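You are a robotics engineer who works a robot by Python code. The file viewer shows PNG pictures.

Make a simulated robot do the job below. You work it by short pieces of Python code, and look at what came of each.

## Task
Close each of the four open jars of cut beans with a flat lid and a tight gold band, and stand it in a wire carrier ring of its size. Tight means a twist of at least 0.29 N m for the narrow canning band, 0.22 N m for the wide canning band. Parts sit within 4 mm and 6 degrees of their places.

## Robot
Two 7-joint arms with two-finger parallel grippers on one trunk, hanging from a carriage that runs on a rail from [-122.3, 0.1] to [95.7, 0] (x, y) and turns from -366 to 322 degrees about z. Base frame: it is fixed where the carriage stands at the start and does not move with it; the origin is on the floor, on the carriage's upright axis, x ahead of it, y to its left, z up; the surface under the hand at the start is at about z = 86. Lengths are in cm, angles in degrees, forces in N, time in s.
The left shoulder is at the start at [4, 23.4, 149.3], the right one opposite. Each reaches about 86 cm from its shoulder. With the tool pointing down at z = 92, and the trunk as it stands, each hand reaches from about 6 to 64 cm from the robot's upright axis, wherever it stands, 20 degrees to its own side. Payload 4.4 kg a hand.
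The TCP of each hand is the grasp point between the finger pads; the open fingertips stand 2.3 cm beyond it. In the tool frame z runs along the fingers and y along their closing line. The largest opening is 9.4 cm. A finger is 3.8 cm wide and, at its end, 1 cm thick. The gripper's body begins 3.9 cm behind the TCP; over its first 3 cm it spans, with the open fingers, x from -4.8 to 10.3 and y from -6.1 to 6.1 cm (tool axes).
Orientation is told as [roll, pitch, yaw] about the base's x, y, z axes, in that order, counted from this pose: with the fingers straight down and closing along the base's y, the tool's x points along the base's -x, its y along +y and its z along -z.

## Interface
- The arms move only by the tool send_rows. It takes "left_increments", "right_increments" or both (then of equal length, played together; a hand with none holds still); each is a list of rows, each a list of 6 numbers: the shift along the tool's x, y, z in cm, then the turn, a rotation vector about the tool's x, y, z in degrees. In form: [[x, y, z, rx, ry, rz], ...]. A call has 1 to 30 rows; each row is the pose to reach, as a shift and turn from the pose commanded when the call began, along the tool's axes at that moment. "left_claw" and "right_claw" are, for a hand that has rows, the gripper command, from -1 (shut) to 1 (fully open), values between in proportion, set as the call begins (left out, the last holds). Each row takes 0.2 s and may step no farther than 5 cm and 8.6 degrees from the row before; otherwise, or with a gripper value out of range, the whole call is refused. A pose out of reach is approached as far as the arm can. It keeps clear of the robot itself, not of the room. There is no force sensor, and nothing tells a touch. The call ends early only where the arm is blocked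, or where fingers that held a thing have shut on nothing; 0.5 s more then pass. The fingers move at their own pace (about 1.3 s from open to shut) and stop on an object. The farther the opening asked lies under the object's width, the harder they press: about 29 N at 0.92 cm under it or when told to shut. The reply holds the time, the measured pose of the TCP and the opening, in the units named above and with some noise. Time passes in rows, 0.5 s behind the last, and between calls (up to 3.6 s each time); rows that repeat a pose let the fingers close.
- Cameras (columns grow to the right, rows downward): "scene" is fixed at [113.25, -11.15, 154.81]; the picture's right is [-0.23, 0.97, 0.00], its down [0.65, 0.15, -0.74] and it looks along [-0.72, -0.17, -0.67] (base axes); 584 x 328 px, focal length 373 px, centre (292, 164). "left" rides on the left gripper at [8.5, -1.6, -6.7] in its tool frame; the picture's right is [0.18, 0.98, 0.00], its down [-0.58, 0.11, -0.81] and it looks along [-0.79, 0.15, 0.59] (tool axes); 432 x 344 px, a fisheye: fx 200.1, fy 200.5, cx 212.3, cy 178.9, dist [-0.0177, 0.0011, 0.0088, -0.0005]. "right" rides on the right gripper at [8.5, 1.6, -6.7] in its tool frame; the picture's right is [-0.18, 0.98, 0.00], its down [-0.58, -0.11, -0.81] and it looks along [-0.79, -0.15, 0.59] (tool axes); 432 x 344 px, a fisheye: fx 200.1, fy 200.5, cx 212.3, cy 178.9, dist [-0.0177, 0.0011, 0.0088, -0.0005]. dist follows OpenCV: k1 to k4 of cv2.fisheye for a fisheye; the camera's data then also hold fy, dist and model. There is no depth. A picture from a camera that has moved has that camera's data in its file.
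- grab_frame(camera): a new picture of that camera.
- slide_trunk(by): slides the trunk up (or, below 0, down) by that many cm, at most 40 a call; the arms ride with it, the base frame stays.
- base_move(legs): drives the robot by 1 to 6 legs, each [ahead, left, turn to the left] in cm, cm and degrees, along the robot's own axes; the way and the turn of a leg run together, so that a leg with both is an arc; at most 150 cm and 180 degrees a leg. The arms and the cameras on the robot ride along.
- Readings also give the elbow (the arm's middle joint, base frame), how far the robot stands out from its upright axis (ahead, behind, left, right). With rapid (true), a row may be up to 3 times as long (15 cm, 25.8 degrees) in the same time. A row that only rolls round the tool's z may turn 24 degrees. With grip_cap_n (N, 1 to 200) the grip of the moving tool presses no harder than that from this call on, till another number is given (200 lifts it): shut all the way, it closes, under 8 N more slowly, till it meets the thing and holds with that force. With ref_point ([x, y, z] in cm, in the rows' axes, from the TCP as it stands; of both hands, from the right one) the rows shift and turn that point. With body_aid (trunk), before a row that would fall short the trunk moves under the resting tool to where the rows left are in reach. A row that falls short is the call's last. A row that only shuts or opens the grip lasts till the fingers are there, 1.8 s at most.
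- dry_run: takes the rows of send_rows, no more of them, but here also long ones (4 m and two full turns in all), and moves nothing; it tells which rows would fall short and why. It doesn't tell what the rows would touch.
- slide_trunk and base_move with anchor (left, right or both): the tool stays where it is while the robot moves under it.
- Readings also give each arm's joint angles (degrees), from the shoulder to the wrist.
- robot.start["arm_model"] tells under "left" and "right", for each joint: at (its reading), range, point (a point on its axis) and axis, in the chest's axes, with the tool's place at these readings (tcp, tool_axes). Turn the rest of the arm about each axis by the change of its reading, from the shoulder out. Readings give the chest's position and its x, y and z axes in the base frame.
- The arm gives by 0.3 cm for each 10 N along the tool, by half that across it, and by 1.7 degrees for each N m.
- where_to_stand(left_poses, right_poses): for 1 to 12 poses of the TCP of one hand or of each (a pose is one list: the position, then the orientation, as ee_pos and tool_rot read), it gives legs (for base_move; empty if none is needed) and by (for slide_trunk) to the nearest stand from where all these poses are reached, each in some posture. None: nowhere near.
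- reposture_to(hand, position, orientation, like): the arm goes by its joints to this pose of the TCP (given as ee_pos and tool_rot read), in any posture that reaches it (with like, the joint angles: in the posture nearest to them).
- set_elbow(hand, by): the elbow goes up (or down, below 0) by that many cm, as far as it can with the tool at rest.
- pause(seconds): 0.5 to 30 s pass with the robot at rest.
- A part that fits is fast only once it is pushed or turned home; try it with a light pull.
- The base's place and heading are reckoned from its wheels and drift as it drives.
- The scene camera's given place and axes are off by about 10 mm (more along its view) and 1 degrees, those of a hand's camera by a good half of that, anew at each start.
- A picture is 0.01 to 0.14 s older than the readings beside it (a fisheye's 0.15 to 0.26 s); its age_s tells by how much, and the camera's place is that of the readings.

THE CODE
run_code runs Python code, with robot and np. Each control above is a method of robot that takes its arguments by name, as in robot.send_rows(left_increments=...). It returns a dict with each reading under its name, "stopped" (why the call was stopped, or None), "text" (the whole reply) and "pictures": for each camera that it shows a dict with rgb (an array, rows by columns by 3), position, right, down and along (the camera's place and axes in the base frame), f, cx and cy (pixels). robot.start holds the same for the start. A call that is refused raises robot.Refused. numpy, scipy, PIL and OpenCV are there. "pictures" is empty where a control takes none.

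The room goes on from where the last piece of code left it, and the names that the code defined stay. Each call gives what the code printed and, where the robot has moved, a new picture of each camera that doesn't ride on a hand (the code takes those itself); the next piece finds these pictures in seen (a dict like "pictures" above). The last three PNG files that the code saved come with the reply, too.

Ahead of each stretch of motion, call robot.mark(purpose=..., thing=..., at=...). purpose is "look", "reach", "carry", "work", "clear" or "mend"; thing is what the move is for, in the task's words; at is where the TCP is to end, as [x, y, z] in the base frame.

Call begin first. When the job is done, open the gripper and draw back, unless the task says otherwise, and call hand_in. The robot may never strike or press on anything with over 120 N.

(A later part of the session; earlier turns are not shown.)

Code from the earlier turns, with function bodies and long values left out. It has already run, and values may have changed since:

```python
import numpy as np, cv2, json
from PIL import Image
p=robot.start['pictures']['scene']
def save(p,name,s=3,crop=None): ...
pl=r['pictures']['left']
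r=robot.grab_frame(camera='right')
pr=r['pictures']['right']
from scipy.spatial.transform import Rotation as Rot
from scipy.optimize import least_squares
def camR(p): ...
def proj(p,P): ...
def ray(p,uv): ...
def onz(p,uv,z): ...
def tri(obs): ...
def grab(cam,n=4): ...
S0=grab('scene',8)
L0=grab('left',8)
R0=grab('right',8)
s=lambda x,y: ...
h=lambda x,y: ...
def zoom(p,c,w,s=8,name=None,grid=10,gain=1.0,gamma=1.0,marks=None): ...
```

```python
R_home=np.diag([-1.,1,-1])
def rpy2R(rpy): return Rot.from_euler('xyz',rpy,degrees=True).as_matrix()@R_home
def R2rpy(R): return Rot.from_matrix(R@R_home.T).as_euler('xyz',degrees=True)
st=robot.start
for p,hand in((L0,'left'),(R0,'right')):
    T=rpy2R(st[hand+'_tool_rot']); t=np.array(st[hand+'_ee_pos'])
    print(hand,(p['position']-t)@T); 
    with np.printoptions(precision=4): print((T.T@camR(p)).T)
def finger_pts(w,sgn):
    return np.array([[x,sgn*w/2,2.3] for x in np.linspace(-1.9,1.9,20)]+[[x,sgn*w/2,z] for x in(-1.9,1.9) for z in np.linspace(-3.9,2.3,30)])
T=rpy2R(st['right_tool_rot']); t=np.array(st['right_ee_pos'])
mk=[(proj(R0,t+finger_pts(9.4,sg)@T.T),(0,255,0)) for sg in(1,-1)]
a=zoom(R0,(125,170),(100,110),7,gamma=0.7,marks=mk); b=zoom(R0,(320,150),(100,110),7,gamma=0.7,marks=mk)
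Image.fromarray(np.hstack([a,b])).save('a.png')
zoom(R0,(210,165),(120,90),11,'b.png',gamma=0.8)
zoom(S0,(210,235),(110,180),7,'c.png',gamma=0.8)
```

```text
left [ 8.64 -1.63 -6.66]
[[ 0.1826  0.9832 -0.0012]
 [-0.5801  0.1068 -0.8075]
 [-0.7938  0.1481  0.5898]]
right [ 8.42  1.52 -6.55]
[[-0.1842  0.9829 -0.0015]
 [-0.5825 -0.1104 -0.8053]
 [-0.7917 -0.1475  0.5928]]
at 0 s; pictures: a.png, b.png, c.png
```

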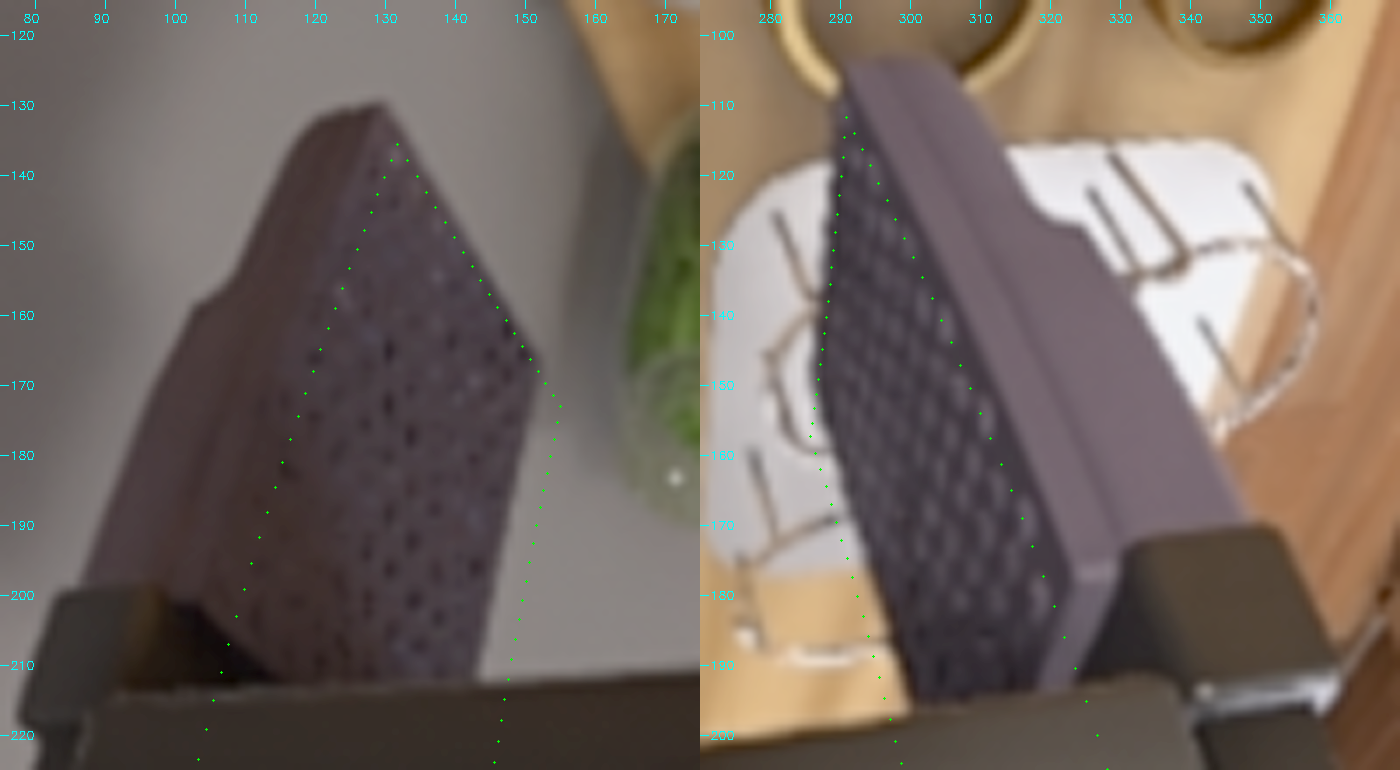

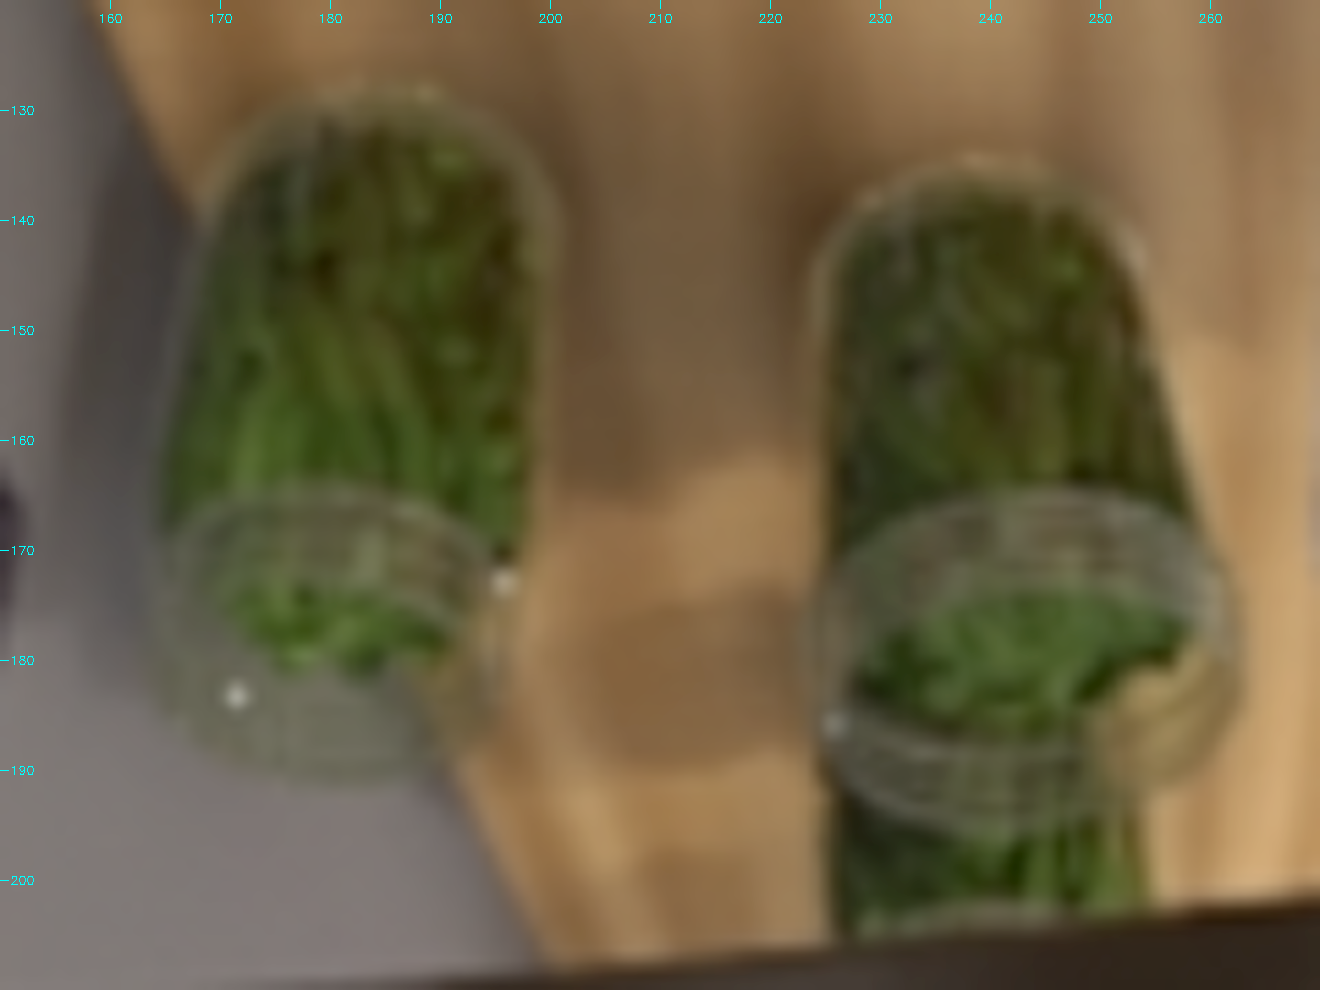

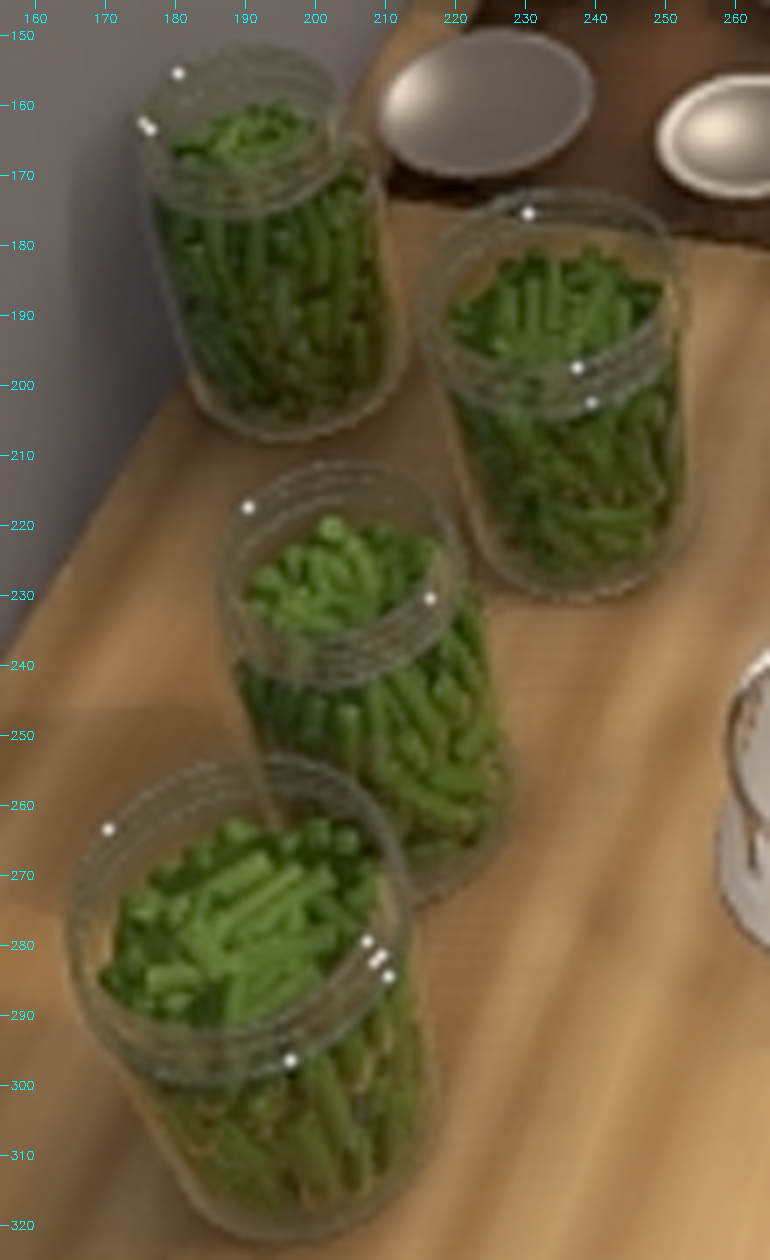

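```python
AM=robot.start['arm_model']
def fk(hand,q):
    m=AM[hand]; R=np.eye(3); t=np.zeros(3); pts=[]
    for i in range(7):
        a=np.array(m['axis'][i]); a/=np.linalg.norm(a); p=np.array(m['point'][i])
        pts.append(R@p+t)
        Ri=Rot.from_rotvec(a*np.radians(q[i]-m['at'][i])).as_matrix()
        t=t+R@(p-Ri@p); R=R@Ri
    return R@np.array(m['tcp'])+t, R@np.array(m['tool_axes']).T, np.array(pts)
def Rz(a): return Rot.from_euler('z',a,degrees=True).as_matrix()
def ik(hand,P,R,chest,head,q0,w=0.01):
    C=Rz(head); Pc=C.T@(np.array(P)-chest); Rc=C.T@R
    rg=np.array(AM[hand]['range'],float); rg[6]=[-400,400]; q0=np.array(q0,float)
    def f(q):
        p,r,_=fk(hand,q)
        return np.r_[p-Pc,30*Rot.from_matrix(Rc.T@r).as_rotvec(),w*0.1*(q-q0)[:6]]
    s=least_squares(f,np.clip(q0,rg[:,0]+1,rg[:,1]-1),bounds=(rg[:,0],rg[:,1]))
    return s.x,np.linalg.norm(s.fun[:6]),C@fk(hand,s.x)[2][3]+chest
def Rside(az):  # fingers level, pointing to azimuth az, camera below
    z=np.array([np.cos(np.radians(az)),np.sin(np.radians(az)),0]); x=np.array([0,0,-1.]); return np.c_[x,np.cross(z,x),z]
def Rdown(yaw): return Rz(yaw)@R_home
for X,head in((64,-90),(58,-75)):
    ch=np.array([X,0,149.3]); print(X,head)
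    for n,P in[('lidW',(32,-47,90)),('lidW2',(43,-47,90)),('bandW1',(33.5,-11.5,89)),('bandN2',(46,-11.5,89)),('j1',(55.6,-48,99)),('j2',(60,-37,99)),('j4',(82,-37,99)),('r4',(70,-12,99)),('r4hi',(70,-12,114)),('r2hi',(59,-12,114)),('r1hi',(59,-24,114))]:
        print(n,*ik('right',P,Rdown(-90),ch,head,[10,45,-30,100,50,-90,0]))
    for n,P in[('r4',(70,-12,105)),('r2',(59,-12,105)),('r1',(59,-23,105)),('r3',(70,-23,105)),('wait',(72,0,105))]:
        for az in(-90,-120):
            for q0 in([-20,30,-30,100,0,40,0],[-20,30,-30,100,150,-40,0],[-20,30,-30,100,-150,-40,0]):
                print(' L',n,az,*ik('left',P,Rside(az),ch,head,q0))
```

```text
81788212149 [ 42.62 -25.61 118.63]
r2hi [  33.26   19.92  -98.84  144.     33.44 -115.    115.12] 0.22576416385791376 [ 30.71 -23.49 118.72]
r1hi [  29.08   23.36  -73.36  134.33   38.56 -115.     90.05] 0.00026318855601260984 [ 28.46 -22.08 118.66]
 L r4 -90 [-53.9   -0.18 -29.24 103.7   23.3   46.21 -41.02] 8.715321735028074e-05 [ 85.79  24.65 125.04]
 L r4 -90 [-38.51  17.32 -53.38 103.7   55.78  63.27 -65.84] 0.00040263545171039374 [ 96.18  17.27 119.58]
 L r4 -90 [ -47.73    8.8   -39.8   103.7  -139.48  -52.78  125.19] 6.0027092240391845e-05 [ 91.18  22.   122.42]
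 L r4 -120 [-48.2   17.85 -33.66 109.52   9.8   31.29 -22.53] 8.666557704107983e-05 [ 97.26  21.24 123.25]
 L r4 -120 [-28.42  33.88 -63.07 109.52  55.11  46.51 -59.21] 0.0004433276111458667 [105.99  10.29 119.92]
 L r4 -120 [ -41.4    25.62  -44.69  109.52 -147.41  -35.44  138.18] 5.5158856425661396e-05 [101.64  17.29 121.79]
 L r2 -90 [-49.63 -10.38 -37.32  91.91  21.24  51.47 -48.95] 9.389114348708234e-05 [ 78.82  22.19 123.77]
 L r2 -90 [-32.41   4.39 -61.93  91.91  55.65  67.76 -72.32] 0.0004371976036764262 [ 87.55  14.88 116.81]
 L r2 -90 [ -43.38   -3.49  -46.83   91.91 -143.09  -56.62  119.66] 9.246081655178305e-05 [ 82.88  20.02 120.76]
 L r2 -120 [-44.47   5.27 -41.37 101.87   9.04  29.13 -32.43] 8.034644528522332e-05 [ 88.81  20.58 120.91]
 L r2 -120 [-24.41  19.11 -68.91 101.87  59.04  45.15 -70.14] 0.0004632669426215769 [ 96.93   9.99 115.74]
 L r2 -120 [ -37.7    11.7   -51.21  101.87 -147.19  -32.95  128.41] 4.916156842336685e-05 [ 92.64  17.18 118.69]
 L r1 -90 [-40.21 -16.24 -30.83  93.3   22.3   38.49 -49.76] 0.00010051803230448214 [ 75.42  16.87 120.45]
 L r1 -90 [-23.75   1.44 -55.26  93.3   63.83  57.61 -76.63] 0.00043572816017470805 [ 85.8    9.47 114.26]
 L r1 -90 [ -34.02   -7.83  -40.78   93.3  -136.77  -44.91  115.33] 7.512220269564836e-05 [ 80.31  14.64 117.46]
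 L r1 -120 [-33.64   1.29 -36.34 102.14   6.39  17.38 -24.37] 0.0001071451865693424 [ 86.42  14.67 116.7 ]
 L r1 -120 [-16.4   16.44 -60.98 102.14  68.52  34.52 -72.27] 0.0005098505323047422 [ 95.4    4.9  113.67]
 L r1 -120 [ -28.61    7.24  -44.09  102.14 -143.47  -20.69  130.23] 9.467911755523995e-05 [ 89.99  11.95 115.37]
 L r3 -90 [-43.83  -7.33 -22.38 105.09  21.84  31.2  -39.75] 0.00012230094473911047 [ 81.47  19.53 120.62]
 L r3 -90 [-29.57  13.63 -46.61 105.09  65.16  51.67 -71.33] 0.00040942867907847334 [ 94.05  12.36 116.12]
 L r3 -90 [ -38.01    3.67  -33.51  105.09 -132.47  -39.35  120.1 ] 8.665930892335048e-05 [ 88.1   17.03 118.16]
 L r3 -120 [-36.35  14.45 -29.63 109.79   6.27  18.79 -12.74] 0.00010844574722929875 [ 95.28  15.53 118.17]
 L r3 -120 [-19.47  31.41 -56.03 109.79  64.89  35.26 -60.28] 0.0004963972643159142 [104.73   5.46 117.31]
 L r3 -120 [ -31.39   21.46  -38.31  109.79 -144.12  -22.32  141.63] 9.595915105044661e-05 [ 99.33  12.43 117.67]
 L wait -90 [-62.58   6.24 -33.02  97.29  21.71  63.72 -37.91] 8.738796938446702e-05 [ 89.81  28.   129.75]
 L wait -90 [-47.19  20.97 -58.38  97.29  47.22  77.37 -58.73] 0.0004082697431375311 [ 98.35  21.24 123.69]
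 L wait -90 [ -56.9    13.39  -43.26   97.29 -146.37  -68.53  132.09] 8.955955644233631e-05 [ 94.02  25.69 127.23]
 L wait -120 [-57.91  22.94 -38.06 103.52  11.22  48.68 -28.75] 6.721650594916414e-05 [100.25  24.55 128.5 ]
 L wait -120 [-37.12  36.33 -69.63 103.52  44.72  60.9  -56.31] 0.00041920391327555115 [107.25  14.39 123.2 ]
 L wait -120 [ -50.82   29.57  -49.74  103.52 -153.61  -52.06  138.42] 5.408767759978081e-05 [103.84  20.88 126.41]
58 -75
lidW [  6.38  38.79 -31.89  82.02  38.64 -70.13  34.95] 8.284193492891437e-05 [ 16.53 -21.46 119.56]
lidW2 [ 13.1   29.83 -39.82  81.42  32.39 -74.88  44.49] 0.00010054249011493185 [ 22.65 -23.89 117.23]
bandW1 [-27.98  48.83 -51.58 112.61   3.06 -58.24  79.21] 0.00023482927302382852 [  7.95  -6.46 124.99]
bandN2 [-15.98  34.69 -62.57 110.62   0.46 -72.85  82.6 ] 0.00019413917247695236 [ 16.07  -7.59 117.78]
j1 [ 23.82  21.78 -46.7   88.55  31.78 -90.48  56.78] 9.539139620021121e-05 [ 29.25 -28.77 117.58]
j2 [ 17.53  19.89 -54.97 100.94  25.73 -94.53  70.41] 9.746025934402097e-05 [ 29.67 -24.76 115.43]
j4 [ 31.59 -10.98 -61.88  62.84  22.69 -88.01  74.07] 0.0002760702939556312 [ 51.14 -26.94 119.21]
r4 [   7.75    5.06  -80.25  104.58    8.64 -100.78   96.81] 0.0001709111879603236 [ 37.62 -15.4  112.14]
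r4hi [  35.3    -0.27  -94.17  123.84   39.51 -115.    129.33] 0.0002915590409931279 [ 45.14 -29.8  118.63]
r2hi [  35.21   14.51 -100.18  140.92   35.89 -115.    133.67] 0.0004321307168061428 [ 35.63 -31.78 118.74]
r1hi [  28.9    23.81  -74.03  135.21   38.31 -115.    105.76] 0.0002714600806658692 [ 29.09 -30.43 118.66]
 L r4 -90 [-50.65   9.36 -26.93 109.12  16.37  34.07 -28.84] 9.88424871383764e-05 [ 79.22  29.48 123.57]
 L r4 -90 [-33.82  28.28 -53.94 109.12  57.97  51.6  -61.78] 0.00041617698655057776 [ 92.13  23.11 119.88]
 L r4 -90 [ -44.33   18.97  -38.23  109.12 -140.8   -40.16  132.18] 6.564858460020481e-05 [ 85.6   27.51 121.8 ]
 L r4 -120 [-39.67  30.36 -36.51 112.14   2.16  26.2   -5.78] 8.359875913839109e-05 [ 93.41  25.32 122.1 ]
 L r4 -120 [ -45.01   22.58  -26.66  112.14  156.56  -28.15 -163.45] 8.267199909619592e-05 [ 88.39  27.67 122.5 ]
 L r4 -120 [ -32.84   36.72  -47.27  112.14 -154.3   -28.57  153.73] 5.794390403928463e-05 [ 97.58  22.24 121.78]
 L r2 -90 [-49.3    0.22 -37.05 100.28  16.16  38.99 -40.21] 8.040851755512119e-05 [ 73.06  27.61 122.98]
 L r2 -90 [-30.78  15.66 -63.43 100.28  56.76  55.63 -70.04] 0.00043120631381183275 [ 84.26  21.16 116.96]
 L r2 -90 [ -42.53    7.68  -47.34  100.28 -144.    -44.06  124.29] 5.339903048484421e-05 [ 78.16  25.83 120.29]
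 L r2 -120 [-38.6   18.04 -45.03 107.42   1.84  22.27 -17.39] 8.26079125689219e-05 [ 85.42  24.86 119.56]
 L r2 -120 [ -44.08   11.9   -36.51  107.42  155.06  -24.14 -174.43] 8.15110701638224e-05 [ 81.17  26.87 120.95]
 L r2 -120 [ -32.14   23.19  -54.27  107.42 -152.38  -24.6   140.57] 5.5594956787231105e-05 [ 89.18  22.12 118.33]
 L r1 -90 [-39.09  -8.26 -32.64  98.48  14.65  26.99 -39.02] 0.00010577987257064942 [ 69.38  20.83 119.07]
 L r1 -90 [-21.63   9.21 -58.    98.48  65.88  45.97 -75.27] 0.0004514411759863033 [ 81.76  14.9  113.93]
 L r1 -90 [ -32.92   -0.22  -42.33   98.48 -138.84  -32.45  120.39] 7.609704048411926e-05 [ 74.73  19.4  116.62]
 L r1 -120 [-25.41  12.8  -44.3  104.5    0.16  12.4   -9.17] 0.00010213155400734738 [ 84.03  17.18 114.92]
 L r1 -120 [ -29.17    8.61  -38.5   104.5   149.82  -14.09 -162.28] 9.751801024554276e-05 [ 81.07  18.66 115.52]
 L r1 -120 [ -21.21   16.54  -50.42  104.5  -149.78  -14.09  144.18] 8.531976238475982e-05 [ 86.79  15.36 114.47]
 L r3 -90 [-38.77   0.98 -23.72 107.31  12.26  20.78 -25.4 ] 0.00012589267187107509 [ 75.58  22.55 118.3 ]
 L r3 -90 [-23.81  21.16 -48.94 107.31  68.1   40.3  -68.5 ] 0.00044912543700553845 [ 89.35  17.27 115.74]
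 L r3 -90 [ -33.81   10.09  -33.3   107.31 -136.49  -26.42  128.49] 0.0001167098029610365 [ 81.58  21.34 116.96]
 L r3 -120 [-24.72  25.94 -38.04 109.19  -0.68  15.93   3.82] 9.632364032643293e-05 [ 92.66  17.77 116.91]
 L r3 -120 [ -28.91   20.28  -30.55  109.19  150.05  -18.03 -150.39] 8.835643551424007e-05 [ 88.91  19.56 116.77]
 L r3 -120 [ -19.79   30.77  -45.91  109.19 -152.46  -17.68  158.89] 7.604612291117803e-05 [ 95.92  15.58 117.2 ]
 L wait -90 [-61.21  18.62 -28.26 105.61  18.    51.58 -28.16] 8.157358685988245e-05 [ 84.05  34.09 129.57]
 L wait -90 [-44.01  35.46 -56.96 105.61  48.12  65.91 -53.42] 0.00039875871675657063 [ 95.15  27.58 125.08]
 L wait -90 [ -54.84   27.27  -40.15  105.61 -146.69  -56.74  138.67] 6.395027690006364e-05 [ 89.62  31.87 127.65]
 L wait -120 [-53.04  36.95 -35.89 109.07   5.64  42.54 -14.3 ] 7.662917505790344e-05 [ 95.97  30.13 128.62]
 L wait -120 [ -59.64   26.91  -22.53  109.07  164.    -43.73 -175.28] 9.575754061919606e-05 [ 89.8   33.19 129.66]
 L wait -120 [ -45.22   43.55  -48.55  109.07 -158.15  -44.95  151.53] 5.4551486438514584e-05 [100.04  26.75 127.57]
at 0 s; pictures: none, as the robot has not moved
```

```python
from scipy.spatial.transform import Slerp
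from scipy.ndimage import gaussian_filter1d
CMD={'left':[np.array([51.39,0.03,119.32]),Rdown(0.06)],'right':[np.array([34.1,-39.36,113.96]),Rdown(0)]}
last=robot.start
def show(r,hands=('left','right')):
    global last; last=r
    print('t',r['t'],'stopped:',r['stopped'],'chest',r['chest position'])
    for hd in hands:
        print(' ',hd,r[hd+'_ee_pos'],r[hd+'_tool_rot'],'w',r[hd+'_gripper_width'],'q',r[hd+'_joint angles'],'elb',r[hd+'_elbow'],'| cmd',CMD[hd][0],R2rpy(CMD[hd][1]))
def torows(hand,poses):
    P0,R0_=CMD[hand]
    return [[float(v) for v in np.r_[R0_.T@(P-P0),np.degrees(Rot.from_matrix(R0_.T@R).as_rotvec())]] for P,R in poses]
def ease(n,a=0.3):
    t=(np.arange(n*20)+.5)/(n*20); v=np.minimum(1,np.minimum(t,1-t)/a); v=np.sin(v*np.pi/2)
    s=np.cumsum(v); return s[19::20]/s[-1]
def path(hand,pts,dyaw=0,R1=None,v=4.0,w=8.3,rnd=2.0,n=None,start=None,span=(0,1)):
    """rounded polyline from the commanded pose; turn about the vertical by dyaw (or slerp to R1) over the part span of the way"""
    P0,Ra=start or CMD[hand]
    Q=np.array([P0]+[np.array(p,float) for p in pts]); d=np.r_[0,np.cumsum(np.linalg.norm(np.diff(Q,axis=0),axis=1)+1e-6)]
    N=600; u=np.linspace(0,d[-1],N); C=np.c_[[np.interp(u,d,Q[:,i]) for i in range(3)]].T
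    if len(pts)>1 and rnd>0:
        E=np.vstack([2*C[0]-C[:0:-1],C,2*C[-1]-C[-2::-1]]); C=gaussian_filter1d(E,rnd/d[-1]*N,axis=0)[N-1:2*N-1]
    f=np.clip((np.linspace(0,1,N)-span[0])/(span[1]-span[0]),0,1)
    rv=np.array([0,0,np.radians(dyaw)]) if R1 is None else Rot.from_matrix(R1@Ra.T).as_rotvec()
    ang=np.degrees(np.linalg.norm(rv))
    c=np.r_[0,np.cumsum(np.maximum(np.linalg.norm(np.diff(C,axis=0),axis=1)/v,np.diff(f)*ang/w)+1e-9)]
    if n is None:
        n=max(2,int(np.ceil(c[-1])))
        while np.diff(np.r_[0,ease(n,min(.4,2.5/n))]).max()*c[-1]>1: n+=1
    out=[]
    for s_ in ease(n,min(.4,2.5/n)):
        i=np.interp(s_*c[-1],c,np.arange(N))
        out.append((np.array([np.interp(i,np.arange(N),C[:,k]) for k in range(3)]),Rot.from_rotvec(rv*np.interp(i,np.arange(N),f)).as_matrix()@Ra))
    return out
def go(right=None,left=None,quiet=False,**kw):
    seq={k:list(v) for k,v in(('left',left),('right',right)) if v is not None}
    n=max(len(v) for v in seq.values())
    for v in seq.values(): v+= [v[-1]]*(n-len(v))
    for i in range(0,n,30):
        a={hd+'_increments':torows(hd,v[i:i+30]) for hd,v in seq.items()}
        r=robot.send_rows(**a,**kw)
        for hd,v in seq.items(): CMD[hd]=list(v[i:i+30][-1])
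        if r['stopped']: print('STOPPED',r['text']); break
    if not quiet: show(r,tuple(seq))
    return r
def dry(right=None,left=None):
    a={hd+'_increments':torows(hd,v[:30]) for hd,v in(('left',left),('right',right)) if v is not None}
    print('dry',[len(v) for v in(left,right) if v is not None],robot.dry_run(**a)['text'])
def claw(w): return float(np.clip(w/9.4*2-1,-1,1))
pp=path('right',[(34,-15,115)],dyaw=-10); dry(right=pp)
robot.mark(purpose='reach',thing='narrow jar of cut beans by the wall',at=[34,-15,115])
r=go(right=pp); print(r['text']); print(r['pictures'].keys())
R1=grab('right',6); print(R1['position'],R1['spread']); R1['read']=r
save(R1,'r.png')
```

```text
dry [8] every row is in reach
t 2.1 stopped: None chest [-0.02, 0.05, 149.37]
  right [33.95, -15.0, 114.95] [-0.2, 0.0, -10.2] w 9.4 q [22.0, 31.8, -46.2, 129.1, 42.3, -115.3, 73.4] elb [18.4, -41.13, 119.59] | cmd [ 34. -15. 115.] [  0.   0. -10.]
t: 2.1
left_ee_pos: [51.46, 0.02, 119.29]
left_tool_rot: [0.0, 0.1, 0.1]
left_gripper_width: 9.42
left_joint angles: [67.1, 14.7, -80.8, 88.4, 67.8, -92.3, 71.5]
left_elbow: [38.29, 30.14, 135.6]
right_ee_pos: [33.95, -15.0, 114.95]
right_tool_rot: [-0.2, 0.0, -10.2]
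right_gripper_width: 9.4
right_joint angles: [22.0, 31.8, -46.2, 129.1, 42.3, -115.3, 73.4]
right_elbow: [18.4, -41.13, 119.59]
right joints allow a turn about the tool's z of: [100.0, -270.0]
trunk travel left (down, up): [-71.0, 6.0]
robot x, y, heading: [-0.22, -0.35, 0.1]
stands out: [56.3, 9.4, 36.8, 49.3]
chest position: [-0.02, 0.05, 149.37]
chest axes: [[1.0, 0.0, 0.0], [0.0, 1.0, 0.0], [0.0, 0.0, 1.0]]
dict_keys([])
[ 25.75 -12.15 121.72] [0. 0. 0.]
at 2 s; pictures: scene, r.png
```

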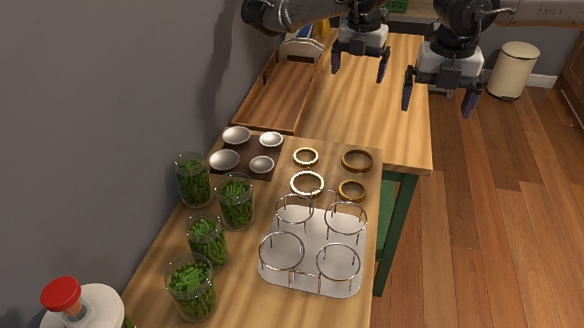

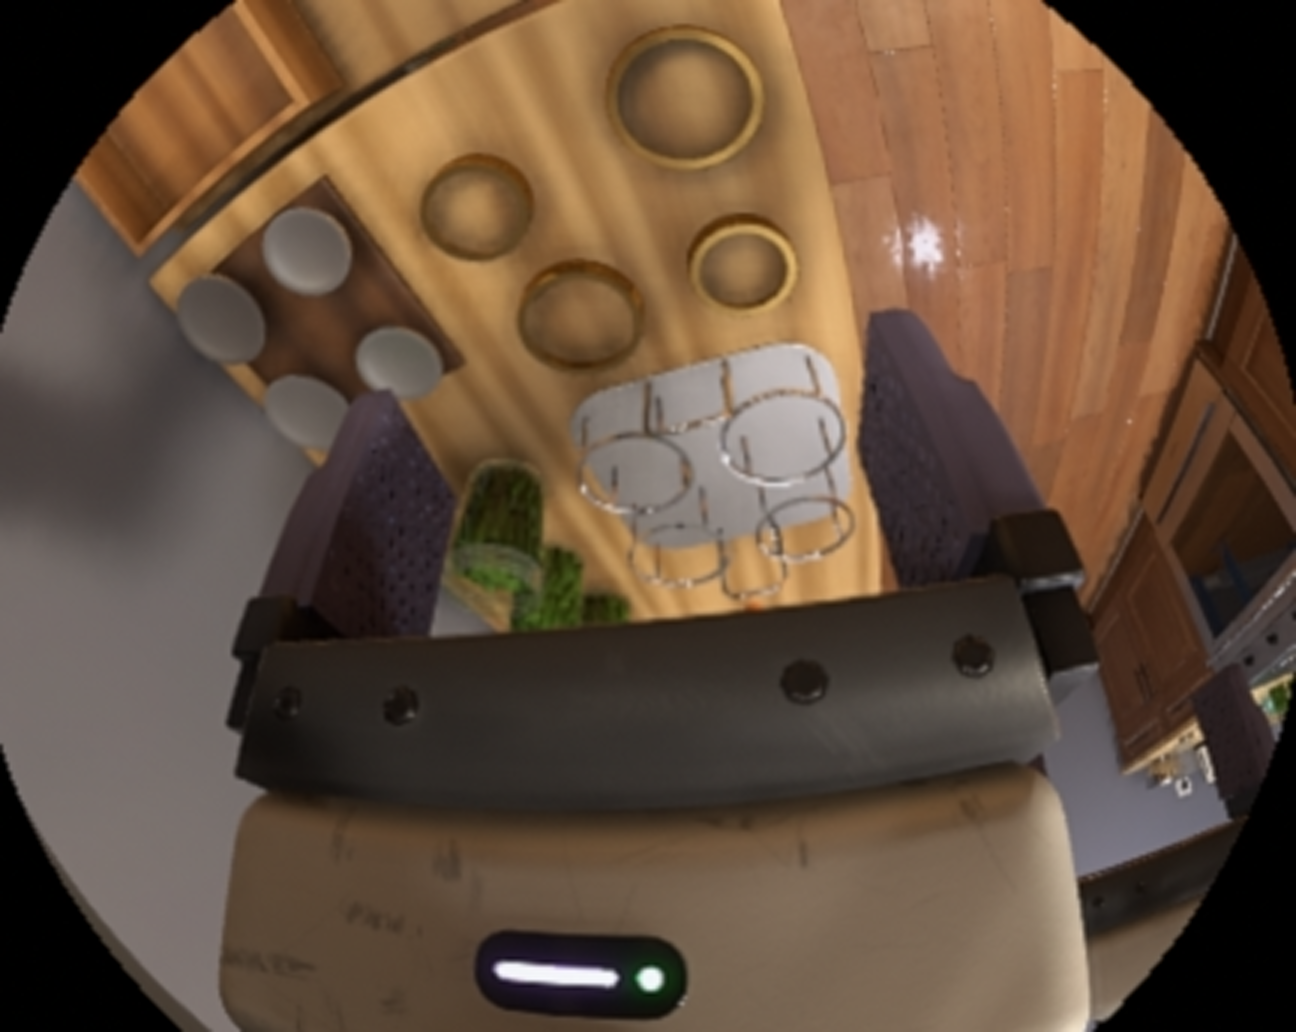

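```python
S1=grab('scene',6); S1['read']=last
Crel=Rz(80)
Pw=Crel@(np.array([72,-3,107.])-np.array([60,0,0])); Rw=Crel@Rside(-120)
q,e,el=ik('left',Pw,Rw,np.array(last['chest position']),0,[-42,30,-50,105,25,45,-35]); print(Pw,R2rpy(Rw),q,e,el)
print(np.abs(rpy2R(R2rpy(Rw))-Rw).max())
robot.mark(purpose='reach',thing='place where the left hand holds the jars',at=[float(x) for x in Pw])
try:
    r=robot.reposture_to(hand='left',position=[float(x) for x in Pw],orientation=[float(x) for x in R2rpy(Rw)],like=[float(x) for x in q])
    CMD['left']=[Pw,Rw]; show(r); print(r['text'])
except robot.Refused as ex: print('refused',ex)
```

```text
solution.py:74: UserWarning: Gimbal lock detected. Setting third angle to zero since it is not possible to uniquely determine all angles.
[  5.04  11.3  107.  ] [-40. -90.   0.] [-46.73  39.97 -47.68 113.29  26.66  41.56 -35.27] 4.452527477775737e-05 [-16.55  45.77 127.15]
3.3306690738754696e-16
t 7.0 stopped: None chest [-0.02, 0.05, 149.37]
code7:10: UserWarning: Gimbal lock detected. Setting third angle to zero since it is not possible to uniquely determine all angles.
  CMD['left']=[Pw,Rw]; show(r); print(r['text'])
  left [5.08, 11.32, 106.97] [113.5, -89.8, -153.7] w 9.42 q [-47.7, 39.3, -46.3, 113.4, 24.9, 41.1, -33.9] elb [-16.8, 45.41, 127.15] | cmd [  5.04  11.3  107.  ] [-40. -90.   0.]
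  right [34.0, -15.01, 114.96] [-0.1, 0.0, -10.2] w 9.4 q [22.0, 31.8, -46.1, 129.1, 42.3, -115.3, 73.3] elb [18.4, -41.13, 119.59] | cmd [ 34. -15. 115.] [  0.   0. -10.]
t: 7.0
left_ee_pos: [5.08, 11.32, 106.97]
left_tool_rot: [113.5, -89.8, -153.7]
left_gripper_width: 9.42
left_joint angles: [-47.7, 39.3, -46.3, 113.4, 24.9, 41.1, -33.9]
left_elbow: [-16.8, 45.41, 127.15]
right_ee_pos: [34.0, -15.01, 114.96]
right_tool_rot: [-0.1, 0.0, -10.2]
right_gripper_width: 9.4
right_joint angles: [22.0, 31.8, -46.1, 129.1, 42.3, -115.3, 73.3]
right_elbow: [18.4, -41.13, 119.59]
trunk travel left (down, up): [-71.0, 6.0]
robot x, y, heading: [-0.22, -0.35, 0.1]
stands out: [39.2, 24.9, 53.6, 49.3]
chest position: [-0.02, 0.05, 149.37]
chest axes: [[1.0, 0.0, 0.0001], [0.0, 1.0, 0.0], [-0.0001, 0.0, 1.0]]
at 7 s; pictures: scene
```

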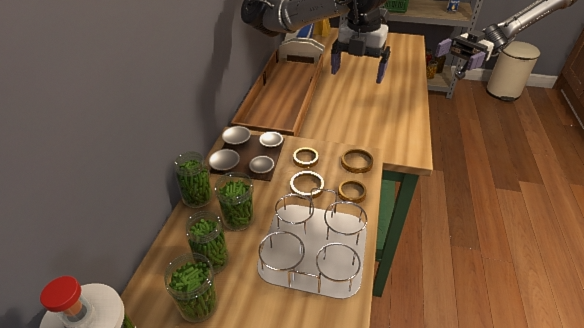

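```python
import warnings; warnings.filterwarnings('ignore')
CAL={'right':np.zeros(6),'scene':np.zeros(6),'left':np.zeros(6)}
for p,c in((R0,'right'),(R1,'right'),(S0,'scene'),(S1,'scene'),(L0,'left')): p['cam']=c
def cor(p,x=None):
    x=CAL[p['cam']] if x is None else x
    if '_R' not in p: p['_R']=camR(p)
    R=p['_R']; q=dict(p); q['position']=np.array(p['position'])+R@x[:3]; M=R@Rot.from_rotvec(np.radians(x[3:])).as_matrix()
    q['right'],q['down'],q['along']=M.T; return q
# nominal mount of the right camera in the tool frame, from readings
ms=[]
for p,rd in((R0,robot.start),(R1,R1['read']),(R1,last)):
    T=rpy2R(rd['right_tool_rot']); t=np.array(rd['right_ee_pos']); ms.append(((p['position']-t)@T,T.T@camR(p))); print(ms[-1][0],Rot.from_matrix(ms[-1][1]).as_rotvec(degrees=True))
T=np.array(AM['right']['tool_axes']).T; t=np.array(AM['right']['tcp'])+robot.start['chest position']; print((R0['position']-t)@T, Rot.from_matrix(T.T@camR(R0)).as_rotvec(degrees=True))
T=np.array(AM['left']['tool_axes']).T; t=np.array(AM['left']['tcp'])+robot.start['chest position']; print((L0['position']-t)@T, Rot.from_matrix(T.T@camR(L0)).as_rotvec(degrees=True))
a=[zoom(p,c,(24,24),14,gamma=0.7,grid=5) for p in(R0,R1) for c in((128,132),(150,166),(292,106),(288,148))]
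Image.fromarray(np.vstack([np.hstack(a[:4]),np.hstack(a[4:])])).save('a.png')
zoom(R1,(205,65),(140,125),9,'b.png')
zoom(R0,(320,62),(124,104),10,'c.png')
```

```text
[ 8.42  1.52 -6.55] [-38.83 -46.64  92.39]
[ 8.58  1.33 -6.77] [-38.76 -46.71  92.3 ]
[ 8.63  1.34 -6.76] [-38.69 -46.79  92.25]
[ 8.47  1.44 -6.57] [-38.76 -46.71  92.34]
[ 8.54 -1.69 -6.61] [-44.68 -37.03  73.17]
at 7 s; pictures: a.png, b.png, c.png
```

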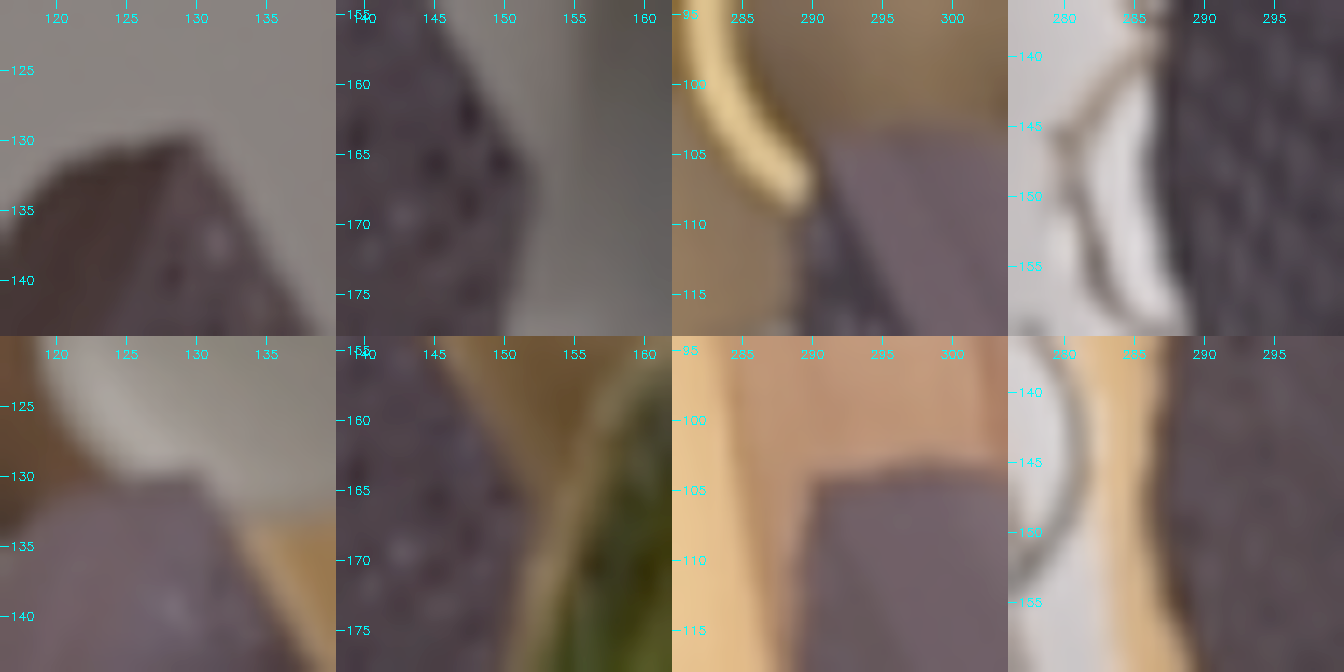

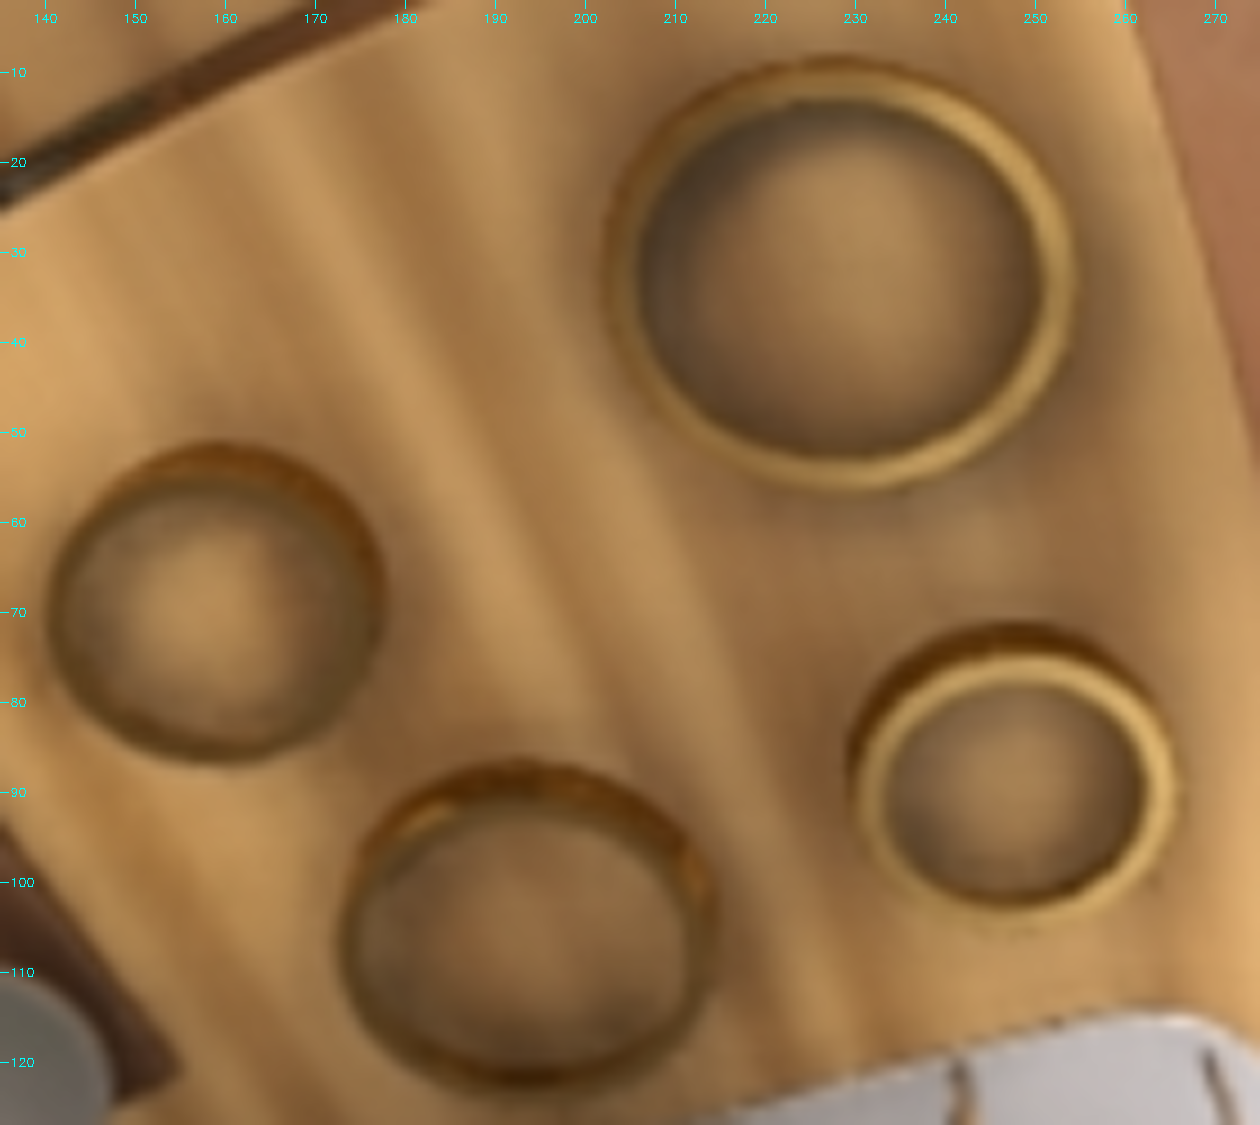

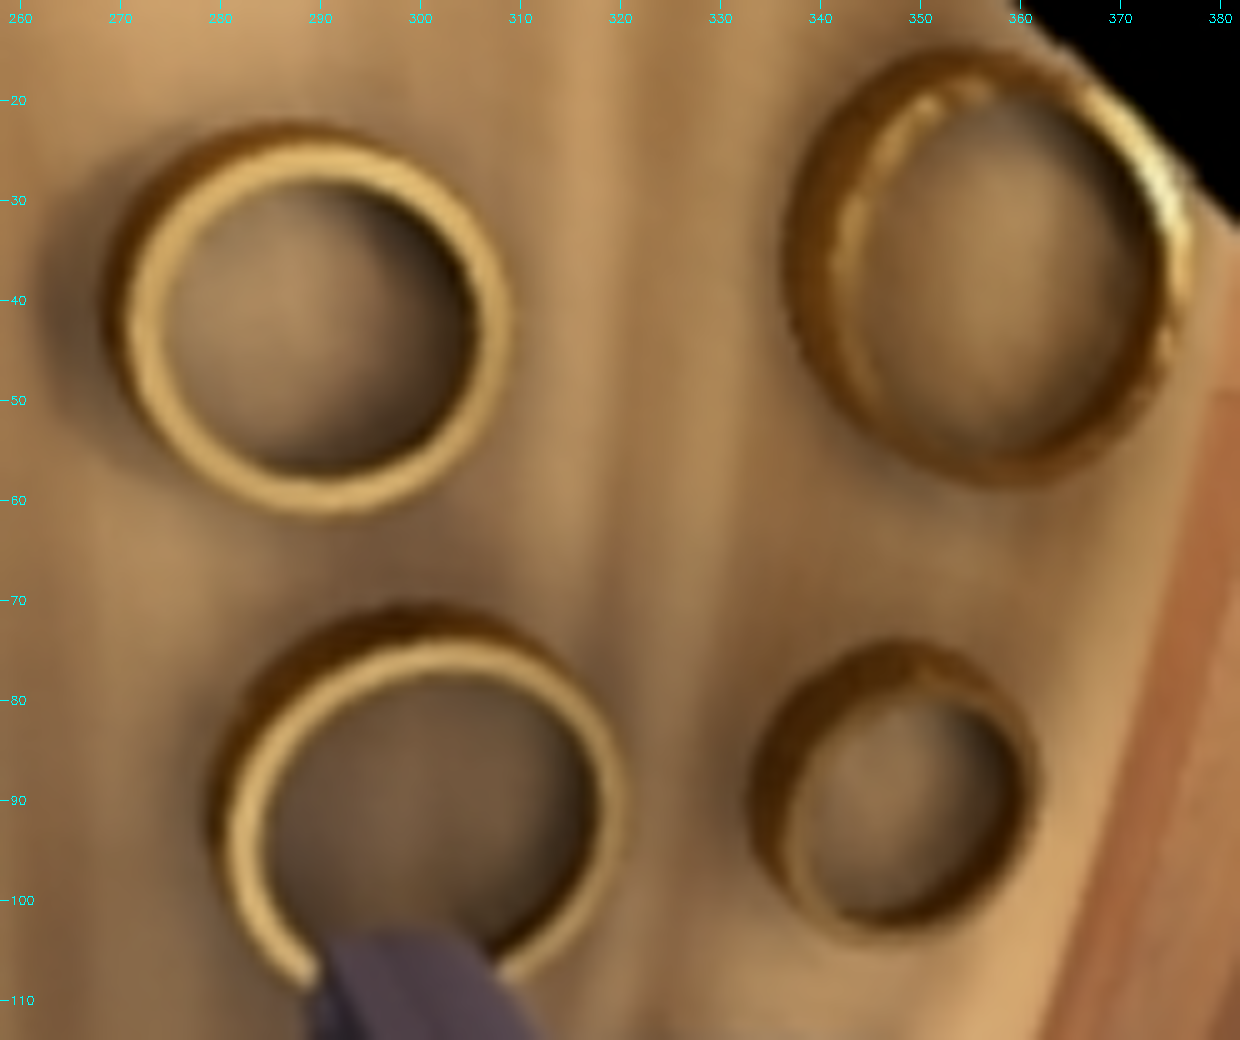

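```python
for c in('right','left'):
    r=robot.grab_frame(camera=c); p=r['pictures'][c]; print(r.keys())
    T=rpy2R(last[c+'_tool_rot']); t=np.array(last[c+'_ee_pos']); print(p['position'],(p['position']-t)@T,Rot.from_matrix(T.T@camR(p)).as_rotvec(degrees=True))
    P,R,_=fk(c,last[c+'_joint angles']); print('fk',P+last['chest position'],t,Rot.from_matrix(R@T.T).as_rotvec(degrees=True))
```

```text
dict_keys(['stopped', 'text', 'taken', 'pictures'])
[ 25.79 -12.18 121.73] [ 8.58  1.32 -6.77] [-38.74 -46.71  92.28]
fk [ 33.96 -15.02 115.13] [ 34.   -15.01 114.96] [-0.    0.07  0.09]
dict_keys(['stopped', 'text', 'taken', 'pictures'])
[-1.13 14.31 98.43] [ 8.53 -1.75 -6.68] [-44.64 -36.87  73.19]
fk [  5.04  11.27 107.08] [  5.08  11.32 106.97] [-0.07  0.03  0.22]
at 7 s; pictures: none, as the robot has not moved
```

```python
from scipy.ndimage import map_coordinates, gaussian_filter
MOUNT={'right':(np.array([8.5,1.5,-6.7]),Rot.from_rotvec([-38.75,-46.71,92.31],degrees=True).as_matrix())}
R0['read']=robot.start; S0['read']=robot.start; L0['read']=robot.start
def toolcam(x=None):
    p={k:R0[k] for k in('f','fy','cx','cy','dist','model','cam')}; p['position']=MOUNT['right'][0]; p['_R']=MOUNT['right'][1]; return cor(p,x)
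def usereading(p):
    rd=p['read']; T=camR(p)@MOUNT['right'][1].T; p.setdefault('given',p['position']); p['T']=T; p['tcp']=np.array(rd['right_ee_pos'])
    p['position']=p['tcp']+T@MOUNT['right'][0]; return p
usereading(R0); usereading(R1)
FING=[((1.9,-4.7,2.3),(129.8,129.2)),((-1.9,-4.7,2.3),(152.6,166.6)),((1.9,4.7,2.3),(290.2,103.9)),((-1.9,4.7,2.3),(286.2,150.3))]
s_=least_squares(lambda x:np.r_[(proj(toolcam(x),[f[0] for f in FING])-[f[1] for f in FING]).ravel()/0.4,x/0.6],np.zeros(6)); print(s_.x,s_.fun[:8]*0.4,toolcam(s_.x)['position'])
CAL['right']=s_.x
PIC={'R0':R0,'R1':R1,'S0':S0,'L0':L0}
cen={'LW1':dict(S0=s(530,177),R0=h(475,134),R1=h(221,319)),'LN1':dict(S0=s(705,197),R0=h(666,86),R1=h(307,251)),'LW2':dict(S0=s(473,298),R0=h(537,293)),'LN2':dict(S0=s(658,322),R0=h(703,261),R1=h(400,363)),
'BN1':dict(S0=s(880,279),R0=(290,42.8),R1=(158.5,71)),'BW1':dict(S0=s(1136,297),R0=(359.2,38.5),R1=(228.4,33)),'BW2':dict(S0=s(886,413),R0=(300.7,92.8),R1=(193.3,107)),'BN2':dict(S0=s(1112,450),R0=(349.5,90.7),R1=(248,89.7)),
'r1':dict(S0=s(823,543),L0=h(256,215),R1=h(636,472)),'r2':dict(S0=s(1080,590),L0=h(410,215),R1=h(783,438)),'r3':dict(S0=s(759,754),L0=h(284,348),R1=h(678,555)),'r4':dict(S0=s(1042,810),L0=h(415,356),R1=h(805,528)),
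'corner':dict(R0=h(351,64),R1=h(150,283)),'bc1':dict(S0=s(773,193),R0=h(715,15),R1=h(327,176)),'sh':dict(S0=(206.5,118.5),R0=(108,78)),
'j1':dict(S0=(189.5,161.3),R0=(179.7,181.7)),'j2':dict(S0=(233.7,185),R0=(243.7,183.7)),'j3':dict(S0=(203.5,224.2),L0=h(113,420)),'j4':dict(S0=(189,273),L0=h(172,492))}
names=list(cen); X0=np.array([tri([(PIC[k],v) for k,v in cen[n].items()])[0] for n in names])
tips=[(np.array(st['right_ee_pos'])+[1.9,-5.2,-2.3],(234,69.8)),(np.array(st['right_ee_pos'])+[1.9,5.2,-2.3],(276,75)),(np.array(st['left_ee_pos'])+[1.9,-5.2,-2.3],(404.2,110.8)),(np.array(st['left_ee_pos'])+[1.9,5.2,-2.3],(465.7,118.7))]
def f(x):
    c=dict(right=x[:6],scene=x[6:12],left=x[12:18]); X=x[18:].reshape(-1,3); P={k:cor(p,c[p['cam']]) for k,p in PIC.items()}
    r=[(proj(P[k],X[i])[0]-v)/0.5 for i,n in enumerate(names) for k,v in cen[n].items()]
    r+=[(proj(P['S0'],a)[0]-b)/0.6 for a,b in tips]
    return np.r_[np.ravel(r),(proj(toolcam(c['right']),[f[0] for f in FING])-[f[1] for f in FING]).ravel()/0.4,x[:6]/0.6,x[6:12]/1,x[12:18]/0.6]
s_=least_squares(f,np.r_[np.zeros(18),X0.ravel()],loss='soft_l1')
CAL.update(right=s_.x[:6],scene=s_.x[6:12],left=s_.x[12:18]); print(CAL,np.abs(s_.fun).max(),np.sqrt(np.mean(s_.fun**2)))
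X=dict(zip(names,s_.x[18:].reshape(-1,3)))
for n in names: print(n,X[n])
```

```text
[ 0.12  0.16  0.34 -0.81  0.01  0.23] [-0.31 -0.47  0.71  0.48  0.21 -0.28 -0.6   0.36] [ 8.12  1.55 -6.63]
{'right': array([ 0.2 ,  0.24,  0.33, -0.48, -0.28, -0.1 ]), 'scene': array([-0.77, -1.65, -0.24, -0.84, -0.36,  0.56]), 'left': array([ 0.65, -0.07, -0.61,  0.  , -0.64,  0.11])} 2.3755513405857442 0.6380620582007731
LW1 [ 32.66 -48.02  88.19]
LN1 [ 32.32 -37.63  88.16]
LW2 [ 43.61 -47.55  88.38]
LN2 [ 43.33 -37.2   88.32]
BN1 [ 36.   -26.57  87.02]
BW1 [ 34.14 -12.42  86.84]
BW2 [ 46.3  -24.12  87.15]
BN2 [ 46.08 -12.46  86.93]
r1 [ 58.31 -24.67  90.65]
r2 [ 58.51 -13.01  90.63]
r3 [ 70.07 -24.8   90.78]
r4 [ 70.17 -13.12  90.79]
corner [ 26.24 -54.23  85.9 ]
bc1 [ 28.9  -34.39  86.12]
sh [ 33.81 -55.68  93.79]
j1 [ 56.03 -50.09  98.38]
j2 [ 60.3  -37.85  97.52]
j3 [ 72.03 -39.94  97.88]
j4 [ 82.25 -38.53  97.1 ]
at 7 s; pictures: none, as the robot has not moved
```

```python
robot.mark(purpose='reach',thing='narrow jar of cut beans by the wall',at=[51,-36,115])
r=robot.slide_trunk(by=3,anchor='both'); show(r); print(r['stands out'])
e=np.array(r['right_elbow']); print('elbow radius',np.hypot(*e[:2]))
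if np.hypot(*e[:2])<45.3:
    r=robot.base_move(legs=[[60,0,0],[0,0,-80]]); show(r); print(r['text'])
    R2=grab('right',6); R2.update(cam='right',read=r); usereading(R2); print((R2['given']-R2['tcp'])@R2['T'])
    S2=grab('scene',6); S2.update(cam='scene',read=r)
    save(R2,'r.png'); save(S2,'s.png',2)
```

```text
t 8.3 stopped: None chest [-0.11, -0.01, 152.15]
  left [5.11, 11.35, 106.93] [130.9, -89.9, -170.9] w 9.42 q [-44.3, 37.9, -48.0, 107.3, 24.4, 44.0, -31.8] elb [-16.47, 44.7, 128.43] | cmd [  5.04  11.3  107.  ] [-40. -90.   0.]
  right [34.12, -15.15, 115.03] [-0.1, 0.0, -10.2] w 9.4 q [20.0, 32.5, -47.8, 126.0, 39.3, -110.7, 71.4] elb [17.18, -41.77, 121.98] | cmd [ 34. -15. 115.] [  0.   0. -10.]
[39.3, 24.0, 52.8, 49.6]
elbow radius 45.16508939435413
t 15.0 stopped: None chest [59.42, -0.08, 152.31]
  left [71.21, -3.24, 107.0] [115.1, -89.9, 123.5] w 9.42 q [-44.3, 37.9, -48.0, 107.3, 24.4, 44.0, -31.8] elb [100.9, 22.69, 128.7] | cmd [  5.04  11.3  107.  ] [-40. -90.   0.]
  right [49.69, -35.87, 115.13] [0.0, 0.1, -91.4] w 9.4 q [20.0, 32.5, -47.7, 126.1, 39.3, -110.7, 71.4] elb [21.02, -23.0, 122.12] | cmd [ 34. -15. 115.] [  0.   0. -10.]
t: 15.0
left_ee_pos: [71.21, -3.24, 107.0]
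left_tool_rot: [115.1, -89.9, 123.5]
left_gripper_width: 9.42
left_joint angles: [-44.3, 37.9, -48.0, 107.3, 24.4, 44.0, -31.8]
left_elbow: [100.9, 22.69, 128.7]
right_ee_pos: [49.69, -35.87, 115.13]
right_tool_rot: [0.0, 0.1, -91.4]
right_gripper_width: 9.4
right_joint angles: [20.0, 32.5, -47.7, 126.1, 39.3, -110.7, 71.4]
right_elbow: [21.02, -23.0, 122.12]
trunk travel left (down, up): [-73.9, 3.1]
robot x, y, heading: [59.55, 0.05, -81.5]
stands out: [39.3, 24.0, 52.8, 49.6]
chest position: [59.42, -0.08, 152.31]
chest axes: [[0.1507, -0.9886, 0.0], [0.9886, 0.1507, 0.0], [0.0, 0.0, 1.0]]
[ 8.3   1.51 -6.47]
at 15 s; pictures: scene, r.png, s.png
```

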